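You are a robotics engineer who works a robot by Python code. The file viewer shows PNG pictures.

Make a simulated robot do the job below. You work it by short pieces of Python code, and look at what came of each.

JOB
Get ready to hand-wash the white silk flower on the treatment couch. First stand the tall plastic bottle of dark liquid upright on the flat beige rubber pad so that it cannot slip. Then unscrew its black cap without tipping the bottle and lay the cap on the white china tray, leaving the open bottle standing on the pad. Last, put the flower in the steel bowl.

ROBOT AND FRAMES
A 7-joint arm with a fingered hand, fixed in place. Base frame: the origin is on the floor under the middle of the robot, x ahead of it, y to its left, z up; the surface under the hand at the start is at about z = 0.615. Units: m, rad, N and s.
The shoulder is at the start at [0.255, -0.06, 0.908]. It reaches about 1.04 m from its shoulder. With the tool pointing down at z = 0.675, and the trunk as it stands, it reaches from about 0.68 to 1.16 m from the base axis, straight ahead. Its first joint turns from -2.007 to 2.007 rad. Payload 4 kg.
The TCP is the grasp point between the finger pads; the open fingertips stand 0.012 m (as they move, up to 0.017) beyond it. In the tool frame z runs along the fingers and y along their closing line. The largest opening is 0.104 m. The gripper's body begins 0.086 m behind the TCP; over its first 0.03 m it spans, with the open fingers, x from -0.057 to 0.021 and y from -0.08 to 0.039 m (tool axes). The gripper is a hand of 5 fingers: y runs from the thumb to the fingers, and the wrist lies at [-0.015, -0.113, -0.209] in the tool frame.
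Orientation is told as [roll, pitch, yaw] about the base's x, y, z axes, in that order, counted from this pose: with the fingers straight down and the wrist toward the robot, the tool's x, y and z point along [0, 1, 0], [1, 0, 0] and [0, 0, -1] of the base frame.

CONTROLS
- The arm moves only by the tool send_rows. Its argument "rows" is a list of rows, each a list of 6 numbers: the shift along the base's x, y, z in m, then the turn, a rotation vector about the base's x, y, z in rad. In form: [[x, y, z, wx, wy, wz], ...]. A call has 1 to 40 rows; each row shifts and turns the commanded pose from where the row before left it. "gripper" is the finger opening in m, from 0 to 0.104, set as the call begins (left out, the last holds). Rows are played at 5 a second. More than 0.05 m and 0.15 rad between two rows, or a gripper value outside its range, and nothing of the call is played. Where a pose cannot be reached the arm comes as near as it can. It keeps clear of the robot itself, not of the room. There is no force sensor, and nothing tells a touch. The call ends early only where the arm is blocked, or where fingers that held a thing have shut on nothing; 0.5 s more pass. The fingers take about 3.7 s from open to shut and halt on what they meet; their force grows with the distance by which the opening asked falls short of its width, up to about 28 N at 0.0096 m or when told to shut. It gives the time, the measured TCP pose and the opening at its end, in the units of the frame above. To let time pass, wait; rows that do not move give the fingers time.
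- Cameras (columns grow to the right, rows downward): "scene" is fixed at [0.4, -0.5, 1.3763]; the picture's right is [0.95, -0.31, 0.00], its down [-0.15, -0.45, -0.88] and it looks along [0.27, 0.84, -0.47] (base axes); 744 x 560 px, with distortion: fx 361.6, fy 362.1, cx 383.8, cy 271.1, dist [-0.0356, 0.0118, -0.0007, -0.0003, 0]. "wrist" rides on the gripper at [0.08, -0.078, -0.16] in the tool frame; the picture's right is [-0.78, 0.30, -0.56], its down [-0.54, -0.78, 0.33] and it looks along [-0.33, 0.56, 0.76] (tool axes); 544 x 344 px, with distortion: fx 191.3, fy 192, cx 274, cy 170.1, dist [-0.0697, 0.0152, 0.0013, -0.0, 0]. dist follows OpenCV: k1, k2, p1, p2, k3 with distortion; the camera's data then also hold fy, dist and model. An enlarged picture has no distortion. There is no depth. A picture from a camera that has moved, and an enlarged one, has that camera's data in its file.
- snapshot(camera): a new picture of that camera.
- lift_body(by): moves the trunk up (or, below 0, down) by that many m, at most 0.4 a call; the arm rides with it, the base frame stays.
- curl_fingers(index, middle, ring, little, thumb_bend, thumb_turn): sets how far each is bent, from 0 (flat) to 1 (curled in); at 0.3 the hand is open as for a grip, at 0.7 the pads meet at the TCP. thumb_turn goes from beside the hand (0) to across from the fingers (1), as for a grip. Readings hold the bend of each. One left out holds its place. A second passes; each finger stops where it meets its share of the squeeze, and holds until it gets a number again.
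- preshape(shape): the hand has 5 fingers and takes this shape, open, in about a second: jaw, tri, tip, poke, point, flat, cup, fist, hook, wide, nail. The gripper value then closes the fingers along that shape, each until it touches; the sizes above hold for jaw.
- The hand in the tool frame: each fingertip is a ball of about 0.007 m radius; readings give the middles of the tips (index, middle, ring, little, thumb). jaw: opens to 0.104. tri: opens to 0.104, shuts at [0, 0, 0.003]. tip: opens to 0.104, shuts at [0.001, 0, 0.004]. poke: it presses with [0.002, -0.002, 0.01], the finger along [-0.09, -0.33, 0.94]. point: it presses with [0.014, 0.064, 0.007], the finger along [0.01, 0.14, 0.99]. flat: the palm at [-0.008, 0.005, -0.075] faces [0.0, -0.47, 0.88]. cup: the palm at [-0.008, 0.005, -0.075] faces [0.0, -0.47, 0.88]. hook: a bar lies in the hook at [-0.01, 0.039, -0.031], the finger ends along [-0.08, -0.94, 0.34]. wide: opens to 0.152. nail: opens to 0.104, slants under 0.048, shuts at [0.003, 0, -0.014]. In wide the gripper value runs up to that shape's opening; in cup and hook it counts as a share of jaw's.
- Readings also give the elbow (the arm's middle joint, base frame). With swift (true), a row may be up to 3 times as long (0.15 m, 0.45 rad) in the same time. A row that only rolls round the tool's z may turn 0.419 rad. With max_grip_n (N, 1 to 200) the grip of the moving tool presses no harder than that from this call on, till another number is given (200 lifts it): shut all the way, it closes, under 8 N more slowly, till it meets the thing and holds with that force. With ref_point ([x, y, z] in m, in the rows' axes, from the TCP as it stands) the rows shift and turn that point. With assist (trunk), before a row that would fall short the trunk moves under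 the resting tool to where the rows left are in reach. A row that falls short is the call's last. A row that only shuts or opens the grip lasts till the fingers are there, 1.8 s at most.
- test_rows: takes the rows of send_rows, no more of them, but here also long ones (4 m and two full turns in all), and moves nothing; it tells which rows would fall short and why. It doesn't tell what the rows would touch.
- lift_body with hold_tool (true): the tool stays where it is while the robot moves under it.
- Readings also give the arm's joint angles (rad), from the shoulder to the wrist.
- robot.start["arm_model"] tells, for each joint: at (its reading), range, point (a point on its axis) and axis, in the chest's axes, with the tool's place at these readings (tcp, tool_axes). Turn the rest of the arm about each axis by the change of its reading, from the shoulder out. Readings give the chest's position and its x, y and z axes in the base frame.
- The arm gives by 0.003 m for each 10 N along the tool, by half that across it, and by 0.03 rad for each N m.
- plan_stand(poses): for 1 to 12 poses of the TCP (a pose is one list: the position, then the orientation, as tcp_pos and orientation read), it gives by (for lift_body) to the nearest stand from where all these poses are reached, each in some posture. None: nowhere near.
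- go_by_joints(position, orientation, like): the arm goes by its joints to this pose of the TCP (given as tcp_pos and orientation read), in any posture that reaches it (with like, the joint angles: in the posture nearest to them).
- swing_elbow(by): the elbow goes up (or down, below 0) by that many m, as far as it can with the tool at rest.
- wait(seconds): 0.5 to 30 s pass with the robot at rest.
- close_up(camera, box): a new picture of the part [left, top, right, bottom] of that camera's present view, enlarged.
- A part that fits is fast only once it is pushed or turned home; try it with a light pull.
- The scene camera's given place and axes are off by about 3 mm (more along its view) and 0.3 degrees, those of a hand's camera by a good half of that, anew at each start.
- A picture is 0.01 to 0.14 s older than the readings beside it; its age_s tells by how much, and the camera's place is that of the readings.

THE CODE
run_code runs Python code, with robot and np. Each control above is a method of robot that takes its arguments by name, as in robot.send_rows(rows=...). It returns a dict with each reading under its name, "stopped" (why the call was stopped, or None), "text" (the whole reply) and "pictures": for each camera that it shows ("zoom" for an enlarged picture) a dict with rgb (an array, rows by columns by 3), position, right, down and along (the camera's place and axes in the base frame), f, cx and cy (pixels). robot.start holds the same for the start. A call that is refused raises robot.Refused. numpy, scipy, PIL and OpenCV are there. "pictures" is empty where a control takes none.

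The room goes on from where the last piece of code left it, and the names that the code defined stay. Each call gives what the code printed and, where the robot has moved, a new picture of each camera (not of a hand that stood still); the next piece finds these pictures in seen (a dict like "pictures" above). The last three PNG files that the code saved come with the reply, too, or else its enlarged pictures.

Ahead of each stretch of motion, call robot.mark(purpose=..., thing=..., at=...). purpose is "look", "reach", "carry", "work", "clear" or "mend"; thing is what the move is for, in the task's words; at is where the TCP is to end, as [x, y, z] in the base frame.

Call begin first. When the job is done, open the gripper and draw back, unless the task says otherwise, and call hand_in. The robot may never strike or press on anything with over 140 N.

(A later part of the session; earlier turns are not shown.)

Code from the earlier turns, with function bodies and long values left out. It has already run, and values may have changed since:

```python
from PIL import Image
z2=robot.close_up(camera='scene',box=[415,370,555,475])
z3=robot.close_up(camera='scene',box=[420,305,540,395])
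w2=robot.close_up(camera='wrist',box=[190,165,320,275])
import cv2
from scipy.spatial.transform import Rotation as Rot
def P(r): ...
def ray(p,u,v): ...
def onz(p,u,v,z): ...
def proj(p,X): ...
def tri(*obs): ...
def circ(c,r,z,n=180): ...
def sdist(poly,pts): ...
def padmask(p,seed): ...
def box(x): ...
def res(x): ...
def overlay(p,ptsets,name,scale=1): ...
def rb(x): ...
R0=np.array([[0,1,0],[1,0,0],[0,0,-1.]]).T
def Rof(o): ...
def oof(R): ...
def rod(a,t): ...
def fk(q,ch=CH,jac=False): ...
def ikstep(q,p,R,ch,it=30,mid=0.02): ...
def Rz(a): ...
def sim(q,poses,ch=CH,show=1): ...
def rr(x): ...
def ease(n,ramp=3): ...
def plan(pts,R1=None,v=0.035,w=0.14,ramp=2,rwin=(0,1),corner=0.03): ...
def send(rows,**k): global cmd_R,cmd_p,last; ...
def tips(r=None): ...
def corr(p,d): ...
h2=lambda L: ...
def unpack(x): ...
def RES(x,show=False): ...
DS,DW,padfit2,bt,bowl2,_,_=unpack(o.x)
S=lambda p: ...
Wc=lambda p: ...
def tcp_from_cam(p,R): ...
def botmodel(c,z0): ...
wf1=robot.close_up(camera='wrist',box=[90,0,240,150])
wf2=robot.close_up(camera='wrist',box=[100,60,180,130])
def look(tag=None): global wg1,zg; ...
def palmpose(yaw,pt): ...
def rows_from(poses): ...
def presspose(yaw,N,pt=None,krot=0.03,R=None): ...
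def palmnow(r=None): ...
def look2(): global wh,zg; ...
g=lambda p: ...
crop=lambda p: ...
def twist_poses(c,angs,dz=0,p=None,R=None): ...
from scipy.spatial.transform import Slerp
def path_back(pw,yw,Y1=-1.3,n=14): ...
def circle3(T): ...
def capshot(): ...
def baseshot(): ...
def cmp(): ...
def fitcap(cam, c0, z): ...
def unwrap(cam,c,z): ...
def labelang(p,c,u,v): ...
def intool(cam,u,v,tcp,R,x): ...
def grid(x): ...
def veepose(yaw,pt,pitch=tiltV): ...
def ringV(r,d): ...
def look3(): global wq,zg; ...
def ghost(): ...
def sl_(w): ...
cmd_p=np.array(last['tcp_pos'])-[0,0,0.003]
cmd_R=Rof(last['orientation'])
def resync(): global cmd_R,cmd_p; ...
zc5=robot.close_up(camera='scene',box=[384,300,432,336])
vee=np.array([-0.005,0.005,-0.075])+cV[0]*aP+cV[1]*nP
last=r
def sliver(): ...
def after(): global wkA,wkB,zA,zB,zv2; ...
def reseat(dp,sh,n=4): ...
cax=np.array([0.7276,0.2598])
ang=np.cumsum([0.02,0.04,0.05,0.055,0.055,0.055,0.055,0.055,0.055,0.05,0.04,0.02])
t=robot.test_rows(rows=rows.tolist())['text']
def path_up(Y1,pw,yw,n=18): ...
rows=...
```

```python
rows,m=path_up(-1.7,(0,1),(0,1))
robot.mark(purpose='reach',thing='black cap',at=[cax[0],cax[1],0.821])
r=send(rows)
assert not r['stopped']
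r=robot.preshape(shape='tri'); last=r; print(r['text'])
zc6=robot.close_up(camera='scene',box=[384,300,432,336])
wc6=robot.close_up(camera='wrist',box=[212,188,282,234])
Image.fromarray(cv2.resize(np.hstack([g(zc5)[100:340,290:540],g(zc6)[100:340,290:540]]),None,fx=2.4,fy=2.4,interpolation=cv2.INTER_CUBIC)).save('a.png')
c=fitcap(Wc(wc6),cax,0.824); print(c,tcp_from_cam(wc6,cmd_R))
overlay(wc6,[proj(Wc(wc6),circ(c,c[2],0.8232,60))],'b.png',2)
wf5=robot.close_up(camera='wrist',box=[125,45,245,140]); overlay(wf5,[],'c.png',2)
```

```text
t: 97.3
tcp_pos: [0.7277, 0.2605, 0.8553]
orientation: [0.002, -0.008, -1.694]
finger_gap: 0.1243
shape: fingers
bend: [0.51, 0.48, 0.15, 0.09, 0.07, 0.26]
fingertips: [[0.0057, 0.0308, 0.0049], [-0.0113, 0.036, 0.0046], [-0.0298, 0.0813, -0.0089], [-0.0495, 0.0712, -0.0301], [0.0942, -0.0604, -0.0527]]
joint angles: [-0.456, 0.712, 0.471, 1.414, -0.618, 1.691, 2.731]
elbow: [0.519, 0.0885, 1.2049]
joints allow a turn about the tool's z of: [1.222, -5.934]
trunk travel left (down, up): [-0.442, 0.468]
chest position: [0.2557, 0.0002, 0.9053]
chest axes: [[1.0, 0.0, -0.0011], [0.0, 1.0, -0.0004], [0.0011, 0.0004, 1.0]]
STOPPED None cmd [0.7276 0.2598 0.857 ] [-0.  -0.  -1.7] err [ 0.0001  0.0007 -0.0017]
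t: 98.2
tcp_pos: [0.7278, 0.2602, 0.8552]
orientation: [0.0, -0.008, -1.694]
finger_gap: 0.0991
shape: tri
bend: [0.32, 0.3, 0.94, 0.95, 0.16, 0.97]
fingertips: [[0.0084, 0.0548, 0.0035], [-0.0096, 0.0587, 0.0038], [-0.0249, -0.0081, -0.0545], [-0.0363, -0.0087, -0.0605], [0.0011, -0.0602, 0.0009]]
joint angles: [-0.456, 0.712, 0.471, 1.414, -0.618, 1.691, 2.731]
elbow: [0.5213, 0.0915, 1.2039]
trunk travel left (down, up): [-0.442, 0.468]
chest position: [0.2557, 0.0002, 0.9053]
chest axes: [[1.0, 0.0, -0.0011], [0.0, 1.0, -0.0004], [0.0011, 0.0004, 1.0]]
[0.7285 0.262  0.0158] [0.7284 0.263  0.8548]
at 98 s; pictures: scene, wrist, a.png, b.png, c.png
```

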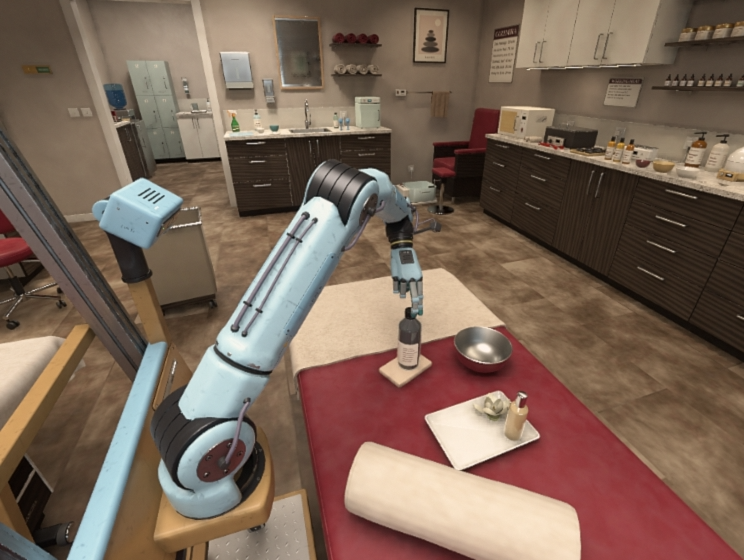

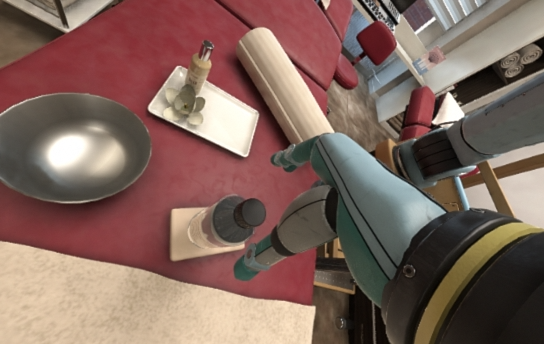

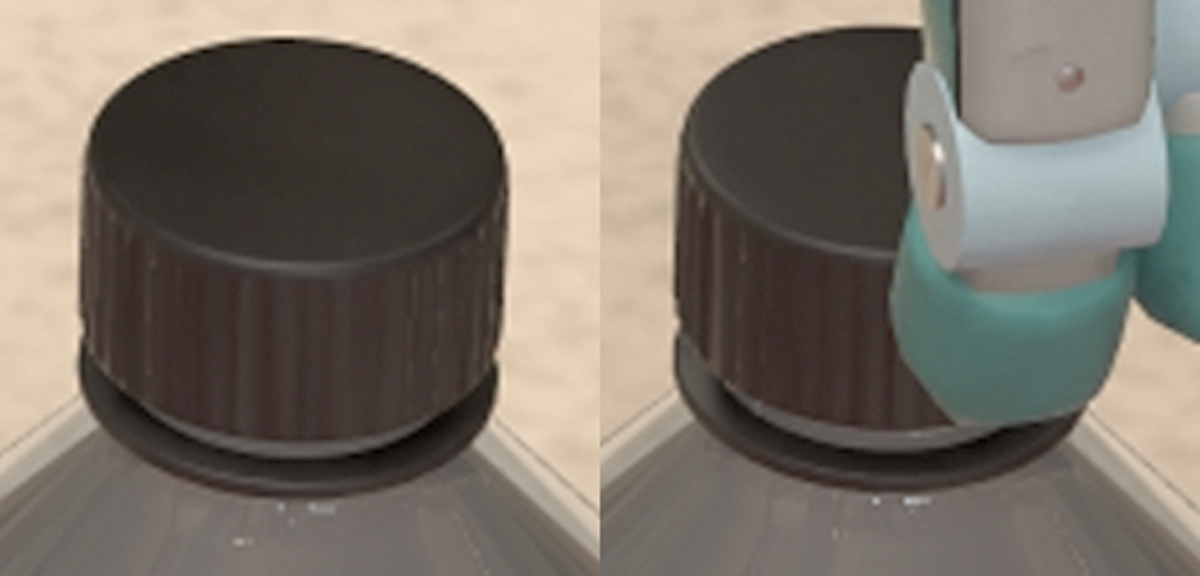

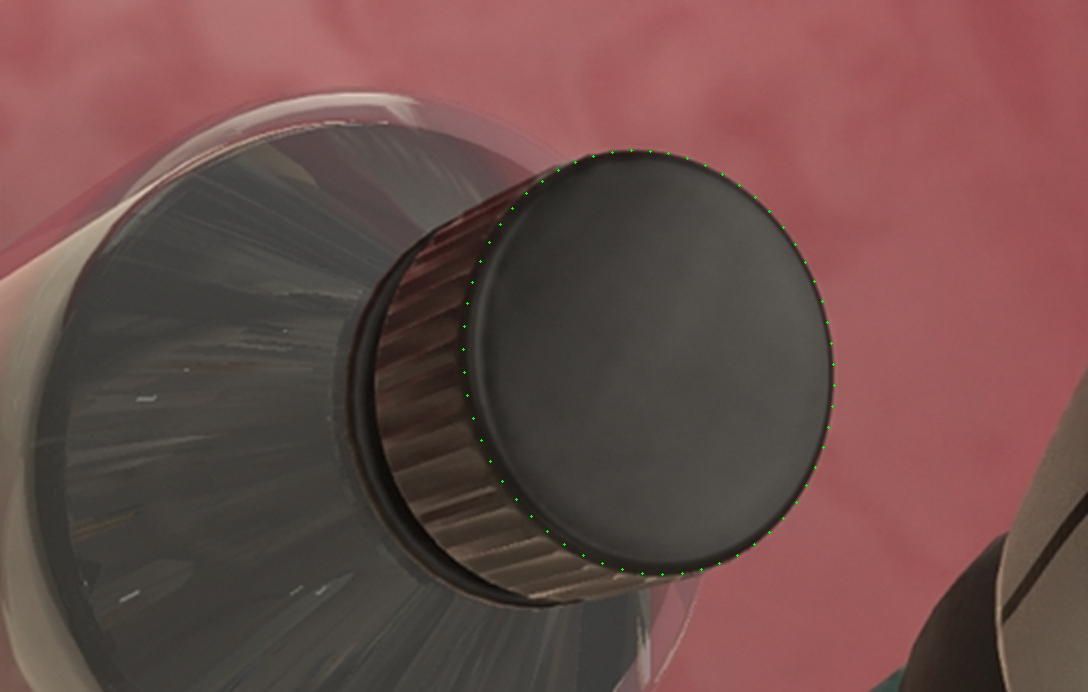

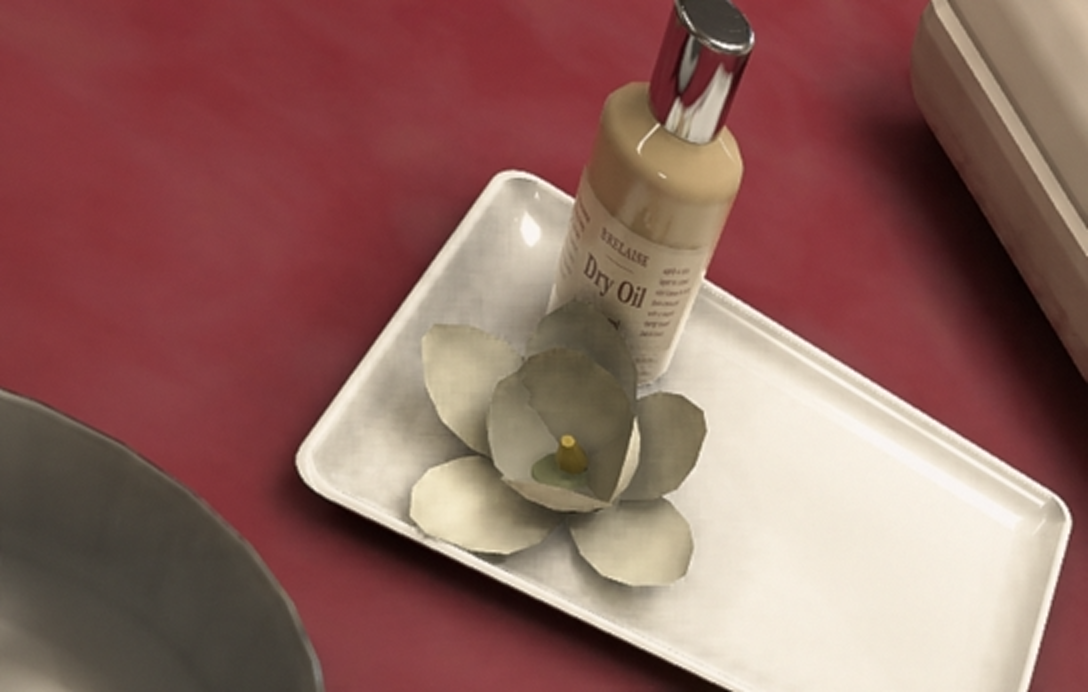

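```python
r=send(plan([[0.7276,0.2596,0.8215]],v=0.006,ramp=1),gripper=0.040)
r=send([[0]*6],gripper=0.0,max_grip_n=8)
wA=capshot(); zA=baseshot()
robot.mark(purpose='work',thing='black cap',at=[0.7276,0.2596,0.824])
def screw(total,w=0.145,pitch=0.003):
    for n in range(2,41):
        e=np.diff(np.r_[0,ease(n,1)])*total
        if e.max()<=w: break
    return [[0,0,a*pitch/2/np.pi,0,0,a] for a in e]
r=send(screw(1.3,pitch=0.0)); print(circle3(last['fingertips']))
wB=capshot(); zB=baseshot(); cmp()
```

```text
t: 100.0
tcp_pos: [0.7273, 0.2592, 0.8204]
orientation: [0.002, -0.008, -1.694]
finger_gap: 0.0385
shape: tri
bend: [0.55, 0.55, 0.95, 0.96, 0.55, 1.0]
fingertips: [[0.0079, 0.0264, 0.0041], [-0.009, 0.0269, 0.0038], [-0.025, -0.0064, -0.0542], [-0.0358, -0.0082, -0.0623], [0.0001, -0.0278, 0.003]]
joint angles: [-0.464, 0.749, 0.452, 1.447, -0.623, 1.628, 2.759]
elbow: [0.5249, 0.0948, 1.1924]
joints allow a turn about the tool's z of: [1.222, -5.934]
trunk travel left (down, up): [-0.442, 0.468]
chest position: [0.2557, 0.0002, 0.9053]
chest axes: [[1.0, 0.0, -0.0012], [0.0, 1.0, -0.0004], [0.0012, 0.0004, 1.0]]
STOPPED None cmd [0.7276 0.2596 0.8215] [-0.  -0.  -1.7] err [-0.0003 -0.0004 -0.0011]
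t: 101.7
tcp_pos: [0.7271, 0.2594, 0.8203]
orientation: [0.002, -0.008, -1.694]
finger_gap: 0.0236
shape: tri
bend: [0.61, 0.62, 1.0, 1.0, 0.6, 1.0]
fingertips: [[0.0087, 0.0177, 0.004], [-0.0093, 0.0185, 0.0036], [-0.0244, -0.0066, -0.0623], [-0.0365, -0.0081, -0.0675], [0.0003, -0.0214, 0.0028]]
joint angles: [-0.464, 0.749, 0.452, 1.447, -0.623, 1.628, 2.759]
elbow: [0.5249, 0.0948, 1.1924]
joints allow a turn about the tool's z of: [1.222, -5.934]
trunk travel left (down, up): [-0.442, 0.468]
chest position: [0.2557, 0.0002, 0.9053]
chest axes: [[1.0, 0.0, -0.0012], [0.0, 1.0, -0.0005], [0.0012, 0.0005, 1.0]]
STOPPED None cmd [0.7276 0.2596 0.8215] [-0.  -0.  -1.7] err [-0.0005 -0.0002 -0.0012]
t: 104.2
tcp_pos: [0.7272, 0.2593, 0.8206]
orientation: [-0.007, -0.003, -0.402]
finger_gap: 0.0241
shape: tri
bend: [0.61, 0.62, 1.0, 1.0, 0.6, 1.0]
fingertips: [[0.009, 0.0193, 0.0034], [-0.0093, 0.0185, 0.0036], [-0.0247, -0.0041, -0.066], [-0.037, -0.0065, -0.0708], [0.0013, -0.0215, 0.0031]]
joint angles: [-0.305, 0.501, 0.595, 1.943, -1.208, 0.96, 2.054]
elbow: [0.4693, 0.032, 1.2634]
joints allow a turn about the tool's z of: [2.618, -4.712]
trunk travel left (down, up): [-0.442, 0.468]
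chest position: [0.255, 0.0006, 0.9071]
chest axes: [[1.0, 0.0001, -0.001], [-0.0001, 1.0, -0.0002], [0.001, 0.0002, 1.0]]
STOPPED None cmd [0.7276 0.2596 0.8215] [ 0.   0.  -0.4] err [-0.0004 -0.0003 -0.0009]
(array([ 0.0007, -0.0003]), np.float64(0.02125101611770967))
at 104 s; pictures: scene, wrist, a.png, b.png
```

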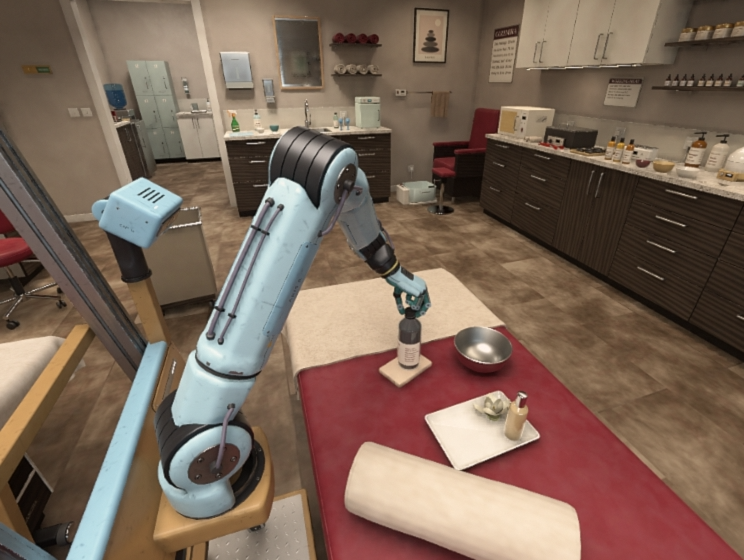

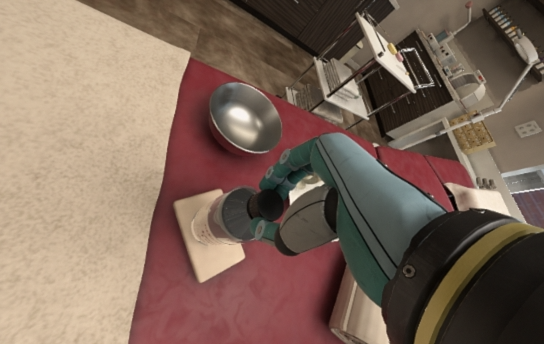

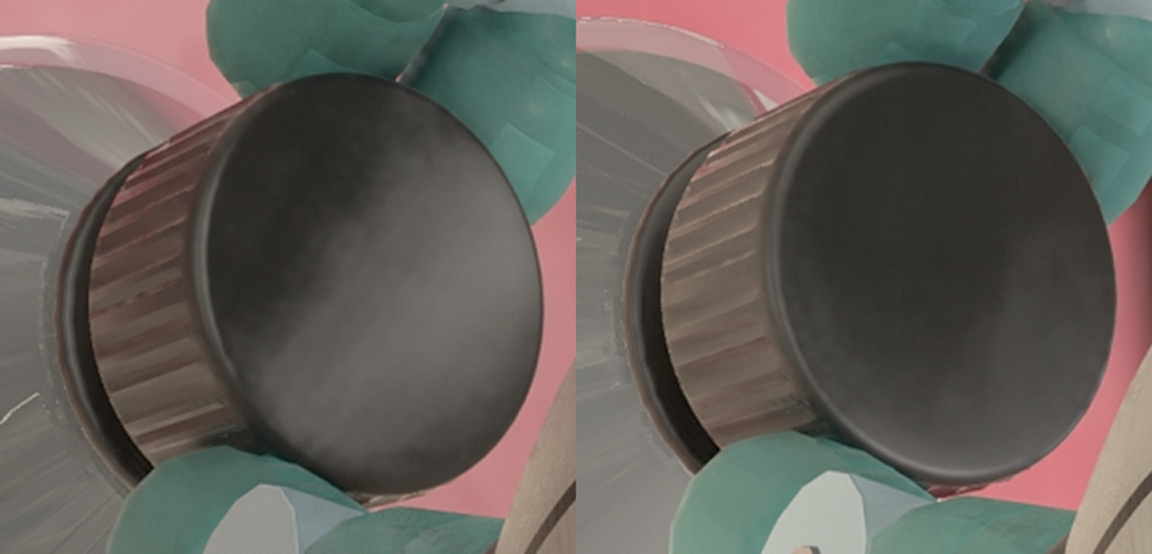

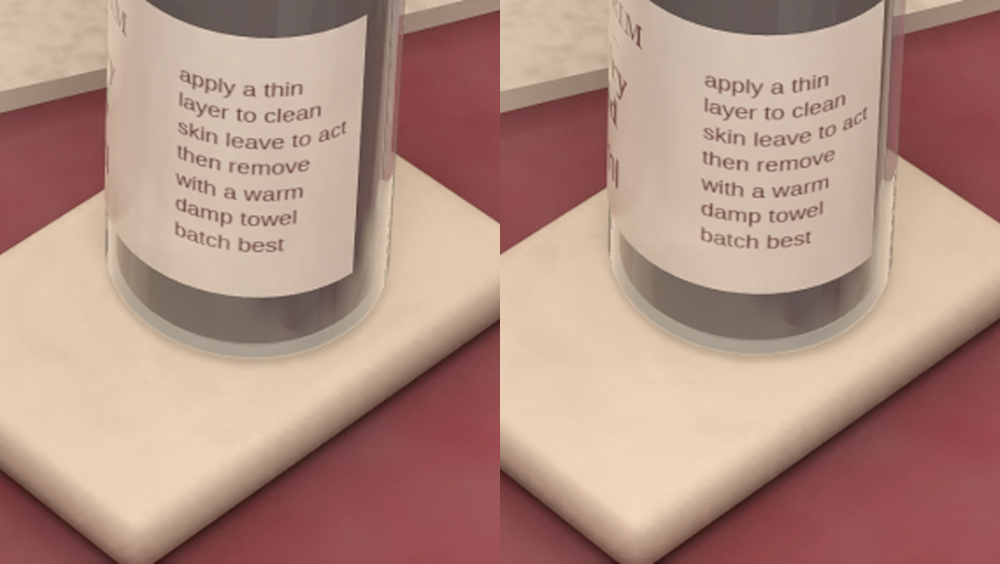

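```python
rows=screw(3.3,pitch=0.002); rows[0][2]-=0.0005
print(len(rows),robot.test_rows(rows=rows+[[0,0,0,0,0,0.14]]*10)['text'])
wA=wB; zA=zB
r=send(rows); print(circle3(last['fingertips']))
wB=capshot(); zB=baseshot(); cmp()
zv=robot.close_up(camera='scene',box=[384,296,432,332]); Image.fromarray(g(zv)).save('c.png')
```

```text
24 every row is in reach
fingertips at the last pose, as now bent (base frame): [[0.729, 0.239, 0.816], [0.713, 0.248, 0.816], [0.707, 0.274, 0.886], [0.697, 0.281, 0.891], [0.738, 0.279, 0.817]]
t: 109.5
tcp_pos: [0.7292, 0.2611, 0.8223]
orientation: [-0.003, -0.007, 2.903]
finger_gap: 0.0235
shape: tri
bend: [0.61, 0.62, 1.0, 1.0, 0.6, 1.0]
fingertips: [[0.0086, 0.018, 0.0034], [-0.0093, 0.0185, 0.0036], [-0.0247, -0.0041, -0.066], [-0.037, -0.0065, -0.0708], [0.0013, -0.0215, 0.0031]]
joint angles: [0.162, 1.398, 1.66, 1.358, -0.764, 1.738, -1.593]
elbow: [0.6726, -0.0893, 0.9778]
joints allow a turn about the tool's z of: [5.934, -1.396]
trunk travel left (down, up): [-0.442, 0.468]
chest position: [0.2564, -0.0008, 0.9024]
chest axes: [[1.0, -0.0001, -0.0012], [0.0001, 1.0, 0.0], [0.0012, 0.0, 1.0]]
STOPPED None cmd [0.7276 0.2596 0.8221] [0.  0.  2.9] err [0.0016 0.0015 0.0002]
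(array([-0.0009, -0.0007]), np.float64(0.020940810572433275))
at 110 s; pictures: scene, wrist, a.png, b.png, c.png
```

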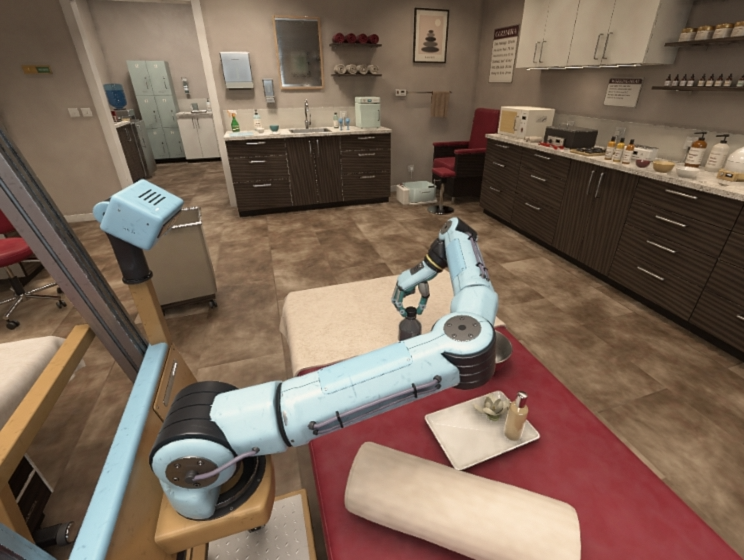

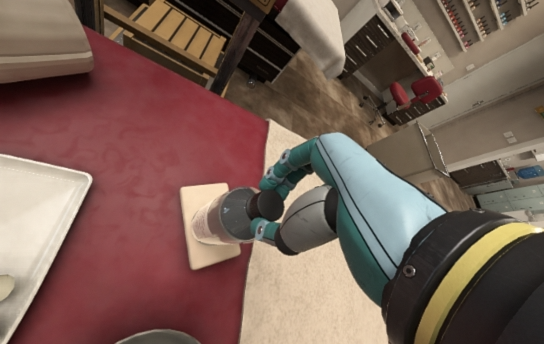

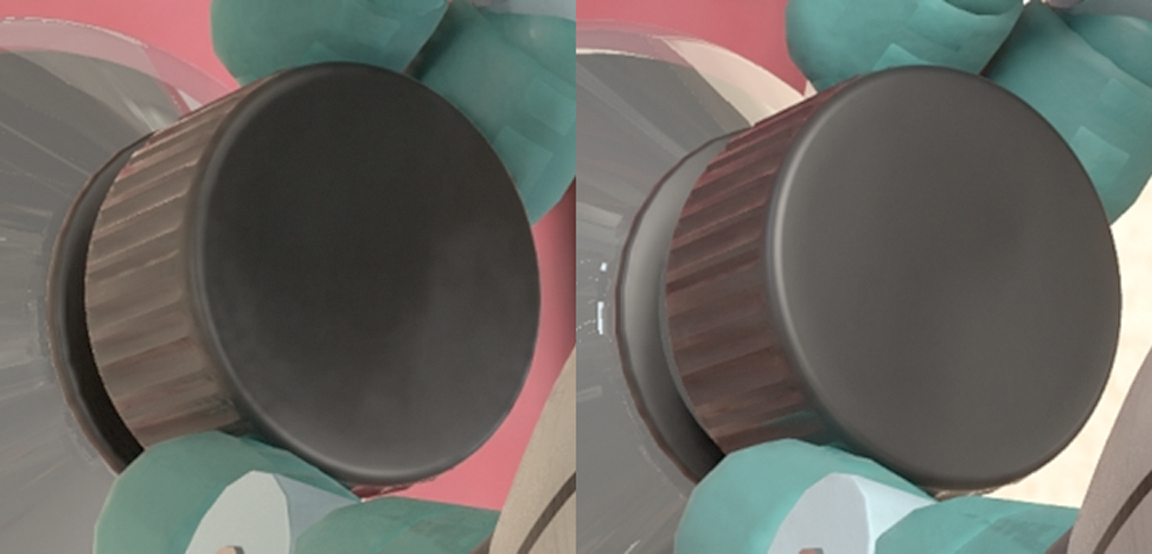

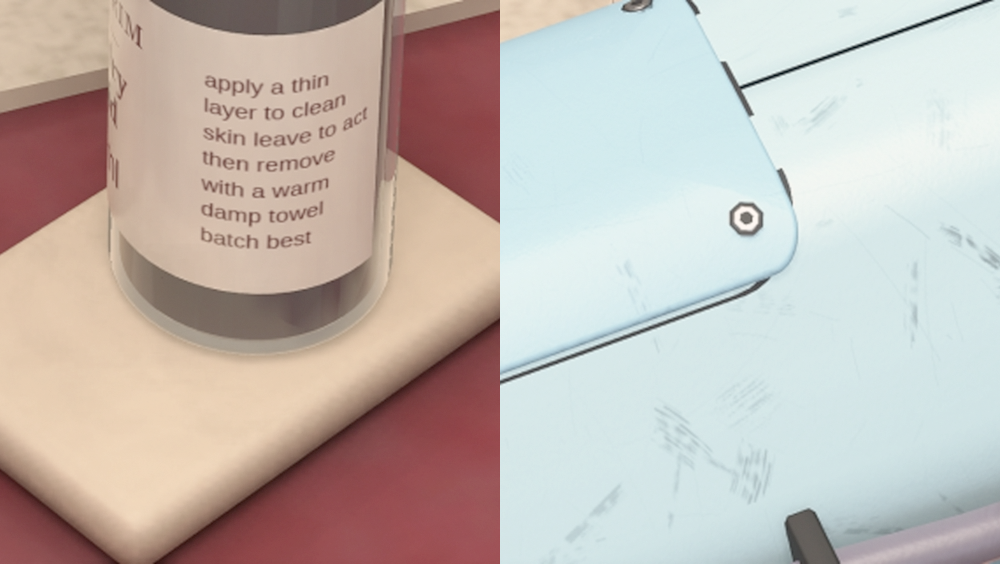

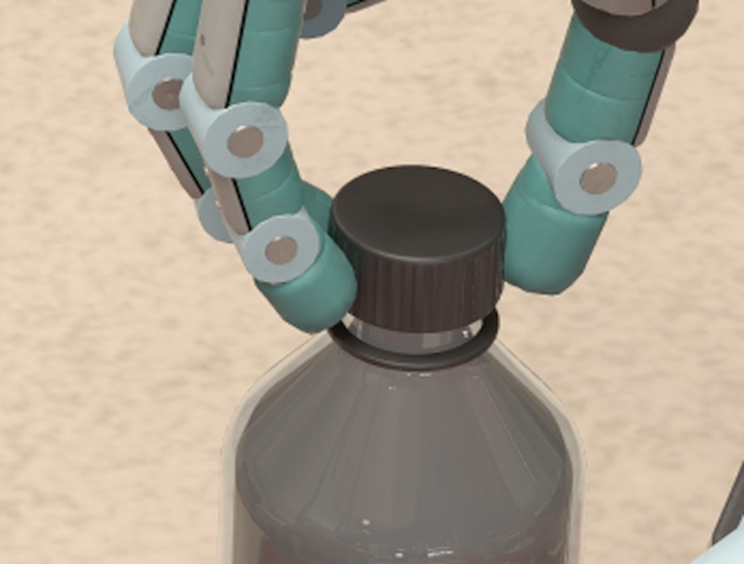

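```python
rows=screw(1.35,pitch=0.0035)
print(len(rows),robot.test_rows(rows=rows+[[0,0,0.005,0,0,0],[0,0,0.03,0,0,0]])['text'])
wA=wB; zvA=zv
r=send(rows); assert not r['stopped']
zvB=robot.close_up(camera='scene',box=[384,296,432,332])
r=send([[0,0,0.002,0,0,0],[0,0,0.003,0,0,0]])
wB=capshot(); zB=baseshot(); cmp()
zv=robot.close_up(camera='scene',box=[384,296,432,332]); Image.fromarray(np.hstack([g(z)[:,200:620] for z in (zvA,zvB,zv)])).save('c.png')
```

```text
11 every row is in reach
fingertips at the last pose, as now bent (base frame): [[0.728, 0.24, 0.852], [0.712, 0.248, 0.852], [0.708, 0.276, 0.921], [0.698, 0.283, 0.926], [0.739, 0.279, 0.852]]
t: 112.3
tcp_pos: [0.7296, 0.2612, 0.8223]
orientation: [-0.002, -0.005, -2.029]
finger_gap: 0.0235
shape: tri
bend: [0.62, 0.62, 1.0, 1.0, 0.6, 1.0]
fingertips: [[0.0086, 0.018, 0.0034], [-0.0093, 0.0185, 0.0036], [-0.0247, -0.0041, -0.066], [-0.037, -0.0065, -0.0708], [-0.0002, -0.021, 0.0031]]
joint angles: [-0.11, 1.094, 1.203, 1.339, -0.887, 2.004, -2.941]
elbow: [0.6308, 0.0207, 1.0863]
joints allow a turn about the tool's z of: [4.189, 0.0]
trunk travel left (down, up): [-0.442, 0.468]
chest position: [0.2567, 0.0002, 0.9073]
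chest axes: [[1.0, 0.0, -0.0011], [0.0, 1.0, -0.0002], [0.0011, 0.0002, 1.0]]
STOPPED None cmd [0.7276 0.2596 0.8228] [-0.     -0.     -2.0332] err [ 0.002   0.0016 -0.0005]
t: 113.1
tcp_pos: [0.7284, 0.259, 0.8261]
orientation: [0.0, -0.005, -2.029]
finger_gap: 0.0232
shape: tri
bend: [0.62, 0.62, 1.0, 1.0, 0.6, 1.0]
fingertips: [[0.0086, 0.018, 0.0034], [-0.0093, 0.0185, 0.0036], [-0.0247, -0.0041, -0.066], [-0.037, -0.0065, -0.0708], [-0.0003, -0.0215, 0.0032]]
joint angles: [-0.11, 1.089, 1.204, 1.339, -0.885, 2.007, -2.939]
elbow: [0.6324, 0.0175, 1.0881]
joints allow a turn about the tool's z of: [4.189, 0.0]
trunk travel left (down, up): [-0.442, 0.468]
chest position: [0.2568, 0.0003, 0.9073]
chest axes: [[1.0, 0.0, -0.0012], [0.0, 1.0, -0.0003], [0.0012, 0.0003, 1.0]]
STOPPED None cmd [0.7276 0.2596 0.8278] [-0.     -0.     -2.0332] err [ 0.0008 -0.0006 -0.0017]
at 113 s; pictures: scene, wrist, a.png, b.png, c.png
```

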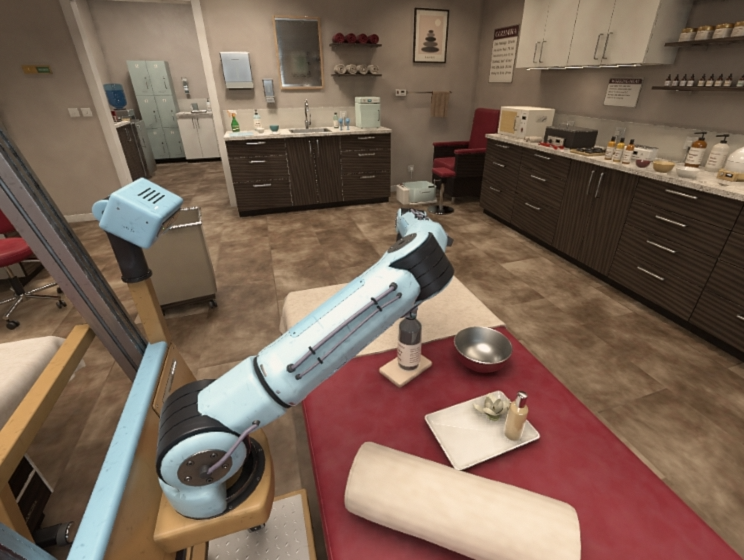

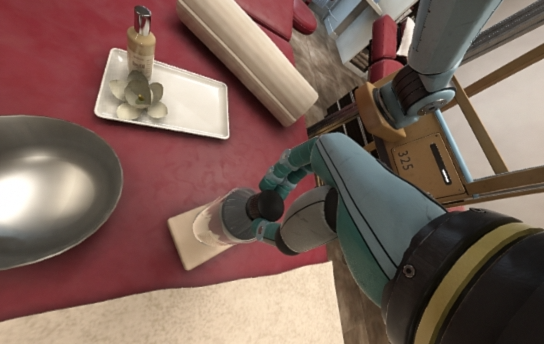

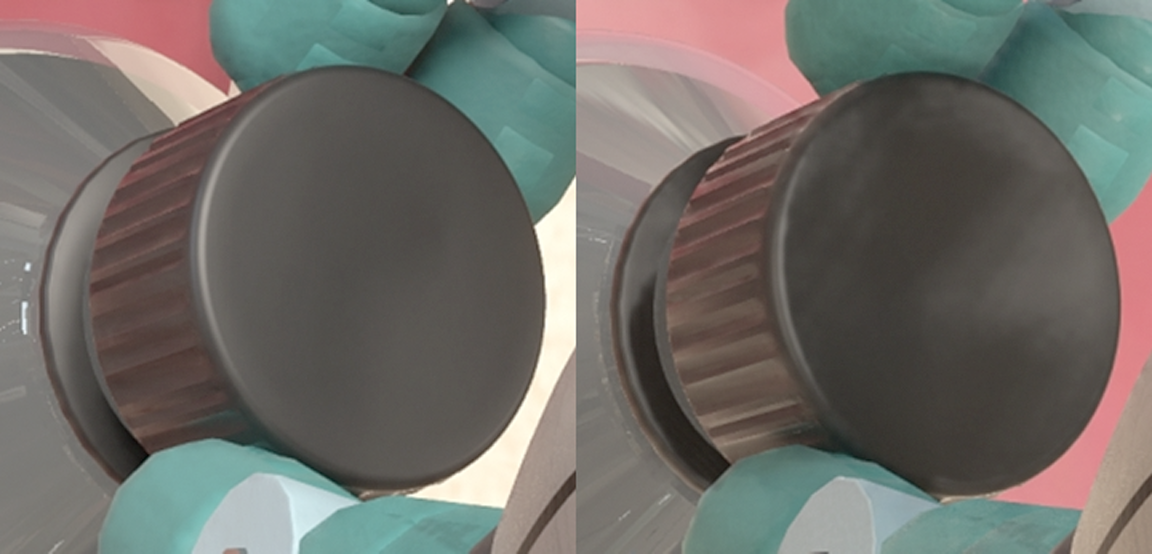

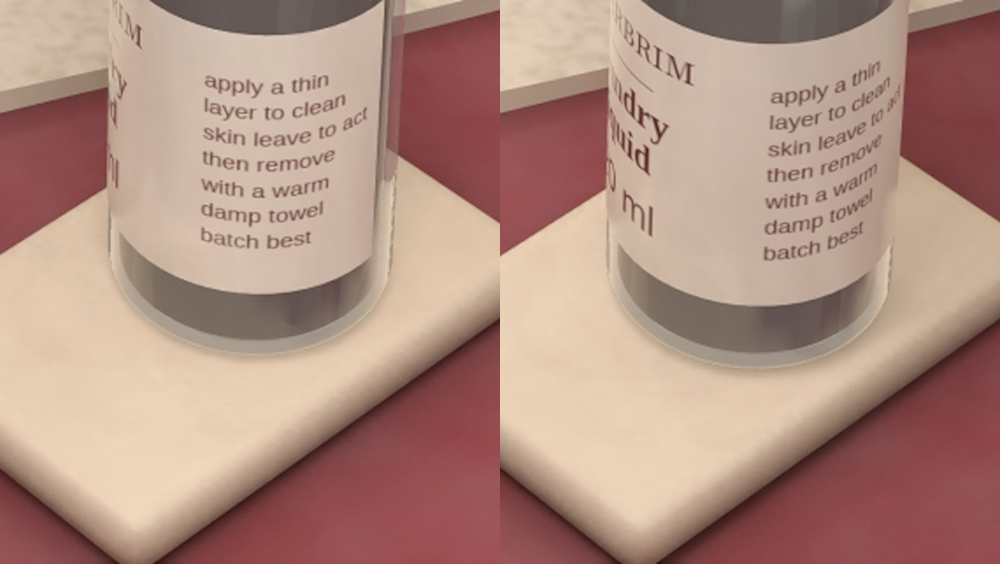

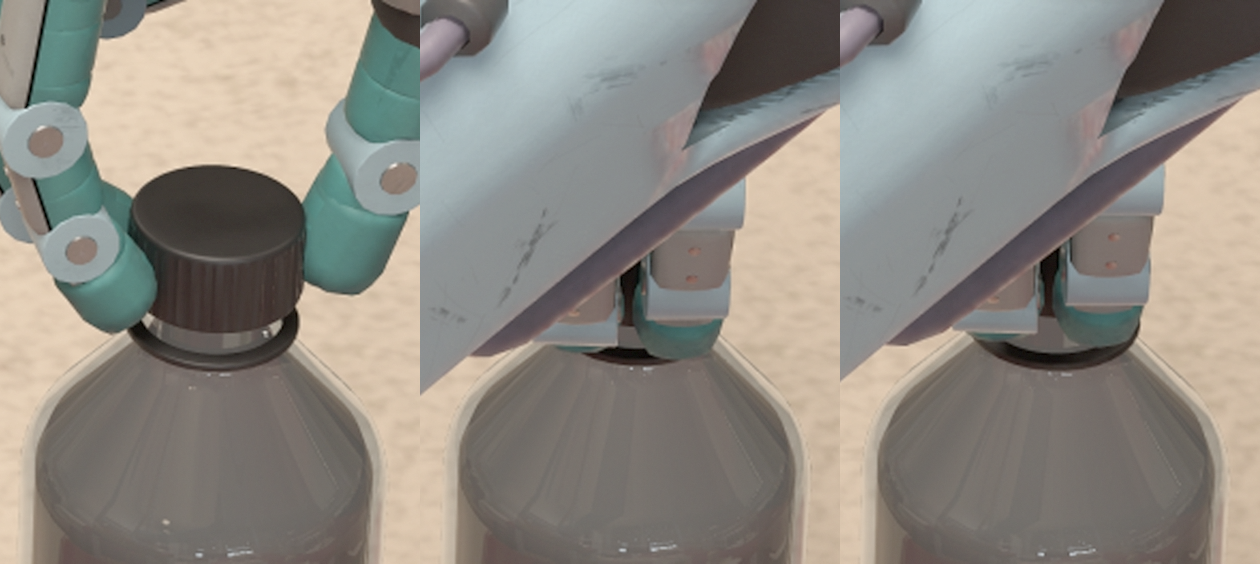

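```python
robot.mark(purpose='carry',thing='black cap',at=[0.755,-0.012,0.634])
zA=zB; wA=wB; zvB=zv
r=send([[-0.0005,-0.0005,0.003,0,0,0],[-0.0005,-0.0005,0.005,0,0,0],[0,0,0.005,0,0,0]])
wB=robot.close_up(camera='wrist',box=[222,184,288,226]); zB=baseshot(); cmp()
zv=robot.close_up(camera='scene',box=[384,296,432,332]); Image.fromarray(np.hstack([g(z)[:,200:620] for z in (zvB,zv)])).save('c.png')
# tray and flower, with the corrected cameras
for nm,obs in [('stamen',[(S(z2),414,191),(Wc(w2),245,110),(Wc(wf2),*h2([(552,354)])[0]),(Wc(wf5),*h2([(568,441)])[0])]),
               ('oil cap top',[(S(z2),566,131),(Wc(w2),372,108),(Wc(wf1),*h2([(453,60)])[0])]),
               ('tray +x+y',[(S(z2),447,112),(Wc(w2),217,40),(Wc(wf1),*h2([(236,518)])[0])]),
               ('tray -x+y',[(S(z2),54,241),(Wc(w2),116,279),(Wc(wf1),*h2([(836,647)])[0])]),
               ('tray -x-y',[(S(z2),226,530),(Wc(wf1),*h2([(835,418)])[0])]),
               ('tray +x-y',[(S(z2),659,357),(Wc(wf1),*h2([(319,228)])[0])])]:
    print(nm,tri(*obs))
```

```text
t: 114.3
tcp_pos: [0.7273, 0.2596, 0.839]
orientation: [0.0, -0.005, -2.029]
finger_gap: 0.0231
shape: tri
bend: [0.61, 0.62, 1.0, 1.0, 0.6, 1.0]
fingertips: [[0.0086, 0.018, 0.0034], [-0.0093, 0.0185, 0.0036], [-0.0247, -0.0041, -0.066], [-0.037, -0.0065, -0.0708], [0.0002, -0.0217, 0.0025]]
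joint angles: [-0.119, 1.054, 1.183, 1.328, -0.855, 2.011, -2.957]
elbow: [0.627, 0.0225, 1.1044]
joints allow a turn about the tool's z of: [4.189, 0.0]
trunk travel left (down, up): [-0.442, 0.468]
chest position: [0.2568, -0.0, 0.9046]
chest axes: [[1.0, 0.0, -0.0012], [0.0, 1.0, -0.0003], [0.0012, 0.0003, 1.0]]
STOPPED None cmd [0.7266 0.2586 0.8408] [-0.     -0.     -2.0332] err [ 0.0007  0.001  -0.0018]
stamen (array([0.8704, 0.0321, 0.6434]), [0.0015, 0.0023, 0.0008, 0.0009])
oil cap top (array([ 0.8825, -0.0384,  0.7527]), [0.0001, 0.0002, 0.0002])
tray +x+y (array([0.9256, 0.0823, 0.6294]), [0.0011, 0.0016, 0.0006])
tray -x+y (array([0.6967, 0.07  , 0.6313]), [0.001, 0.0016, 0.0009])
tray -x-y (array([ 0.7048, -0.0847,  0.6307]), [0.001, 0.001])
tray +x-y (array([ 0.935 , -0.0718,  0.6271]), [0.0006, 0.0006])
at 114 s; pictures: scene, wrist, a.png, b.png, c.png
```

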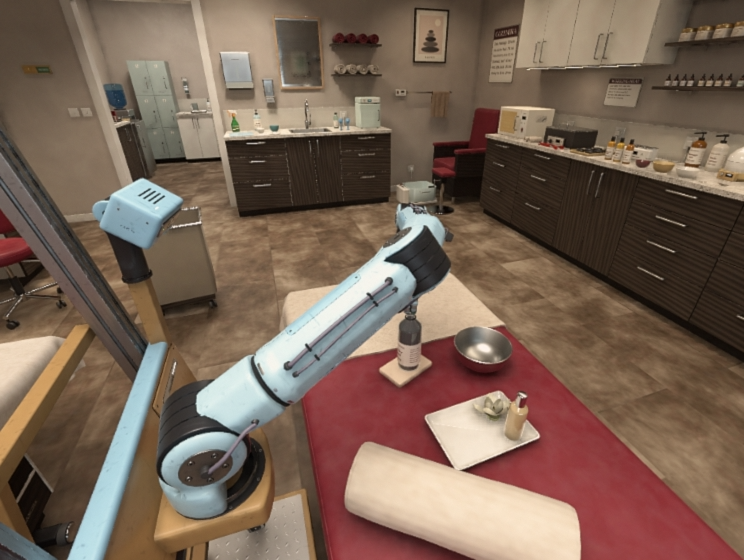

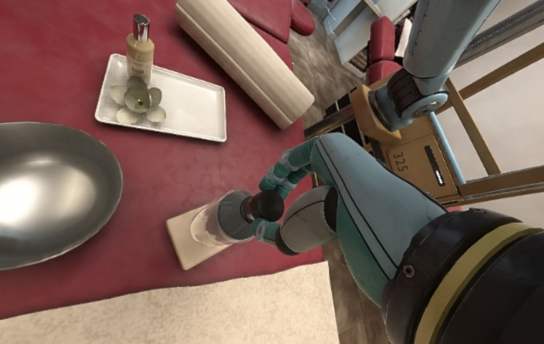

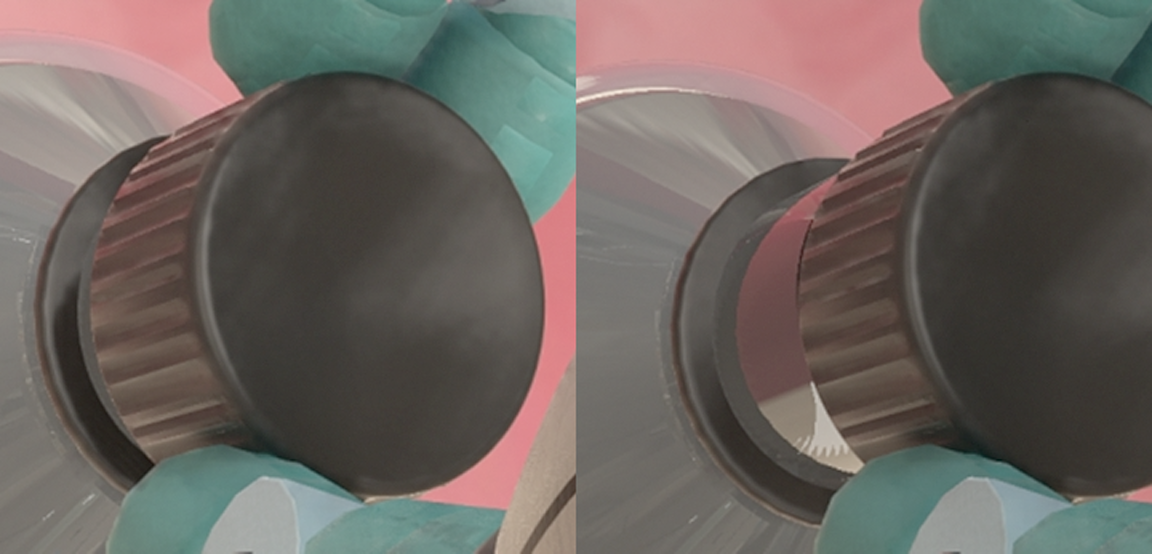

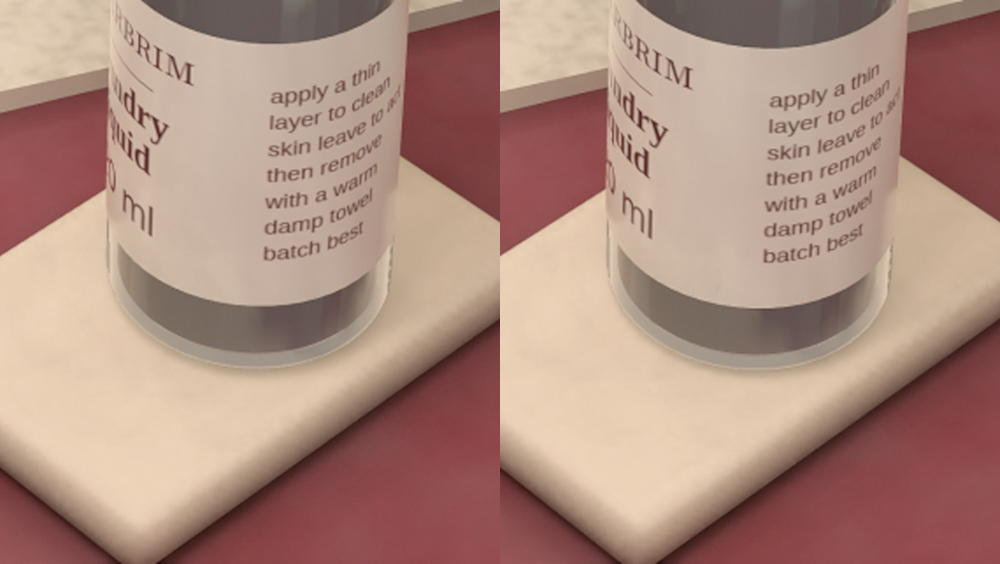

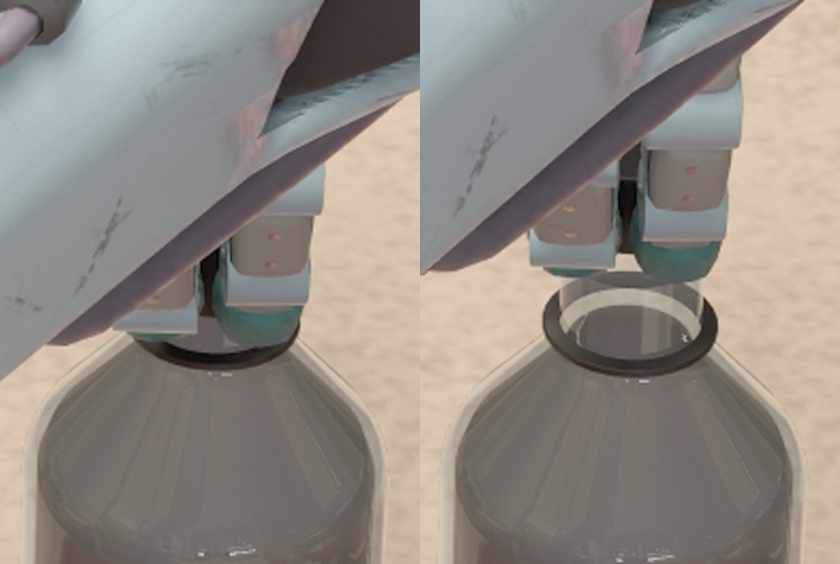

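```python
zf=robot.close_up(camera='scene',box=[466,385,520,425])
fc=np.array([0.8704,0.0321])
def ortho(cam,z,half=0.07,n=420):
    xs=np.linspace(-half,half,n); X,Y=np.meshgrid(fc[0]+xs,fc[1]-xs)
    uv=proj(cam,np.c_[X.ravel(),Y.ravel(),np.full(X.size,z)]).astype(np.float32)
    im=cv2.remap(cam['rgb'],uv[:,0].reshape(n,n),uv[:,1].reshape(n,n),cv2.INTER_CUBIC)
    for rr in (0.02,0.04,0.05): cv2.circle(im,(n//2,n//2),int(rr/half*n/2),(0,160,255),1)
    return im
Image.fromarray(np.vstack([np.hstack([ortho(c,z) for c in (S(zf),Wc(w2),Wc(wf2))]) for z in (0.645,0.655)])).save('a.png')
overlay(zf,[proj(S(zf),circ(fc,0.015,0.619,40)),proj(S(zf),circ(fc,0.021,0.66,40))],'b.png')
overlay(z3,[proj(S(z3),circ(bowl2,bowl2[2],bowl2[3],60)),proj(S(z3),circ(bowl2,0.075,0.645,60)),proj(S(z3),circ(bowl2,0.065,0.63,60)),proj(S(z3),circ(bowl2,0.045,0.616,60))],'c.png')
```

```text
at 114 s; pictures: a.png, b.png, c.png
```

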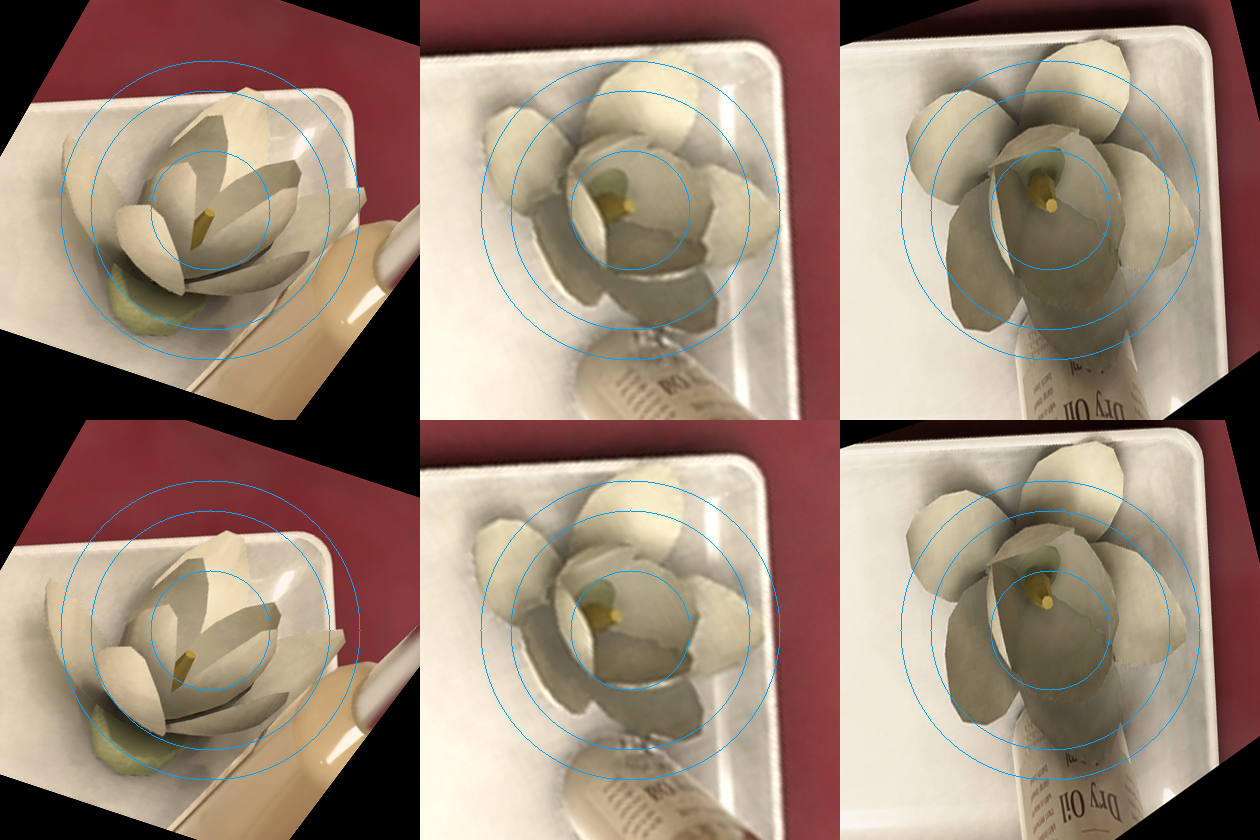

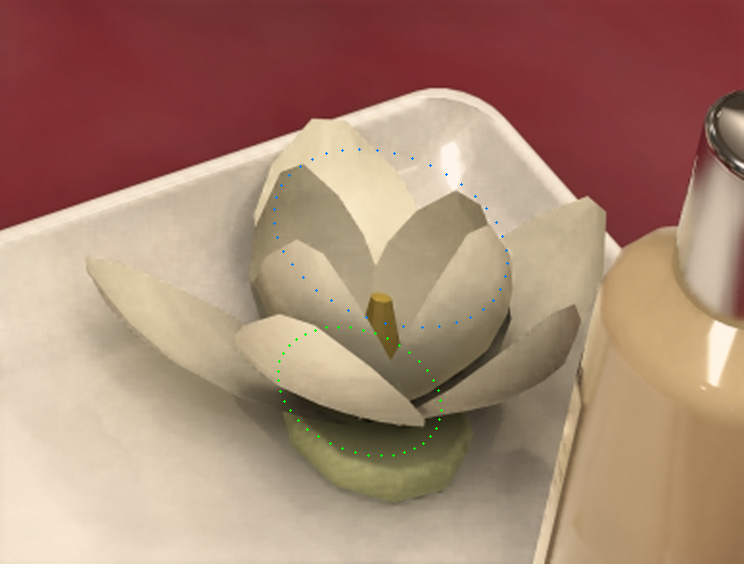

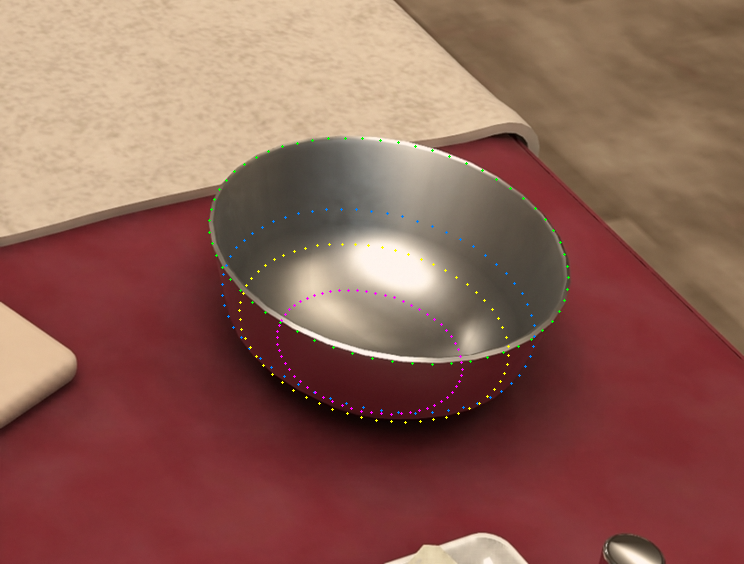

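```python
Yc=4.12; pc=np.array([0.750,-0.004,0.632])
robot.mark(purpose='carry',thing='black cap',at=pc.tolist())
rows=plan([cmd_p+[0,0,0.028],[0.732,0.175,0.868],pc+[0,0,0.05],pc+[0,0,0.010]],Rz(Yc)@R0,v=0.03,ramp=3,corner=0.035).tolist()+[[0,0,-0.005,0,0,0],[0,0,-0.003,0,0,0],[0,0,-0.002,0,0,0]]
fl=np.array([0.866,0.028,0.641])
more=[[0,0,0.08,0,0,0],list(fl-pc)+[0,0,3.87-Yc],[0,0,-0.08,0,0,0],[0,0,0.09,0,0,0],[0.947-fl[0],0.216-fl[1],0,0,0,-1.9],[0,0,-0.09,0,0,0]]
t=robot.test_rows(rows=rows+more)['text']; print(len(rows),t)
assert t.startswith('every')
r=send(rows)
zt1=robot.close_up(camera='scene',box=[420,385,510,455])
wt1=robot.close_up(camera='wrist',box=[215,155,315,235])
print(tcp_from_cam(wt1,cmd_R))
```

```text
20 would fall short: row 24 (row 24: joint 6, 7 at its end (1 is at the shoulder); short by 0.012 m and 0.0 rad; another posture of the arm reaches the last pose; with assist the robot looks for a place from which the rows are in reach)
fingertips at the last pose, as now bent (base frame): [[0.933, 0.23, 0.635], [0.949, 0.237, 0.635], [0.973, 0.223, 0.705], [0.985, 0.226, 0.71], [0.956, 0.198, 0.636]]
Traceback (most recent call last):
  File "code66", line 7, in <module>
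    assert t.startswith('every')
           ~~~~~~~~~~~~^^^^^^^^^
AssertionError
at 114 s; pictures: scene, wrist
```

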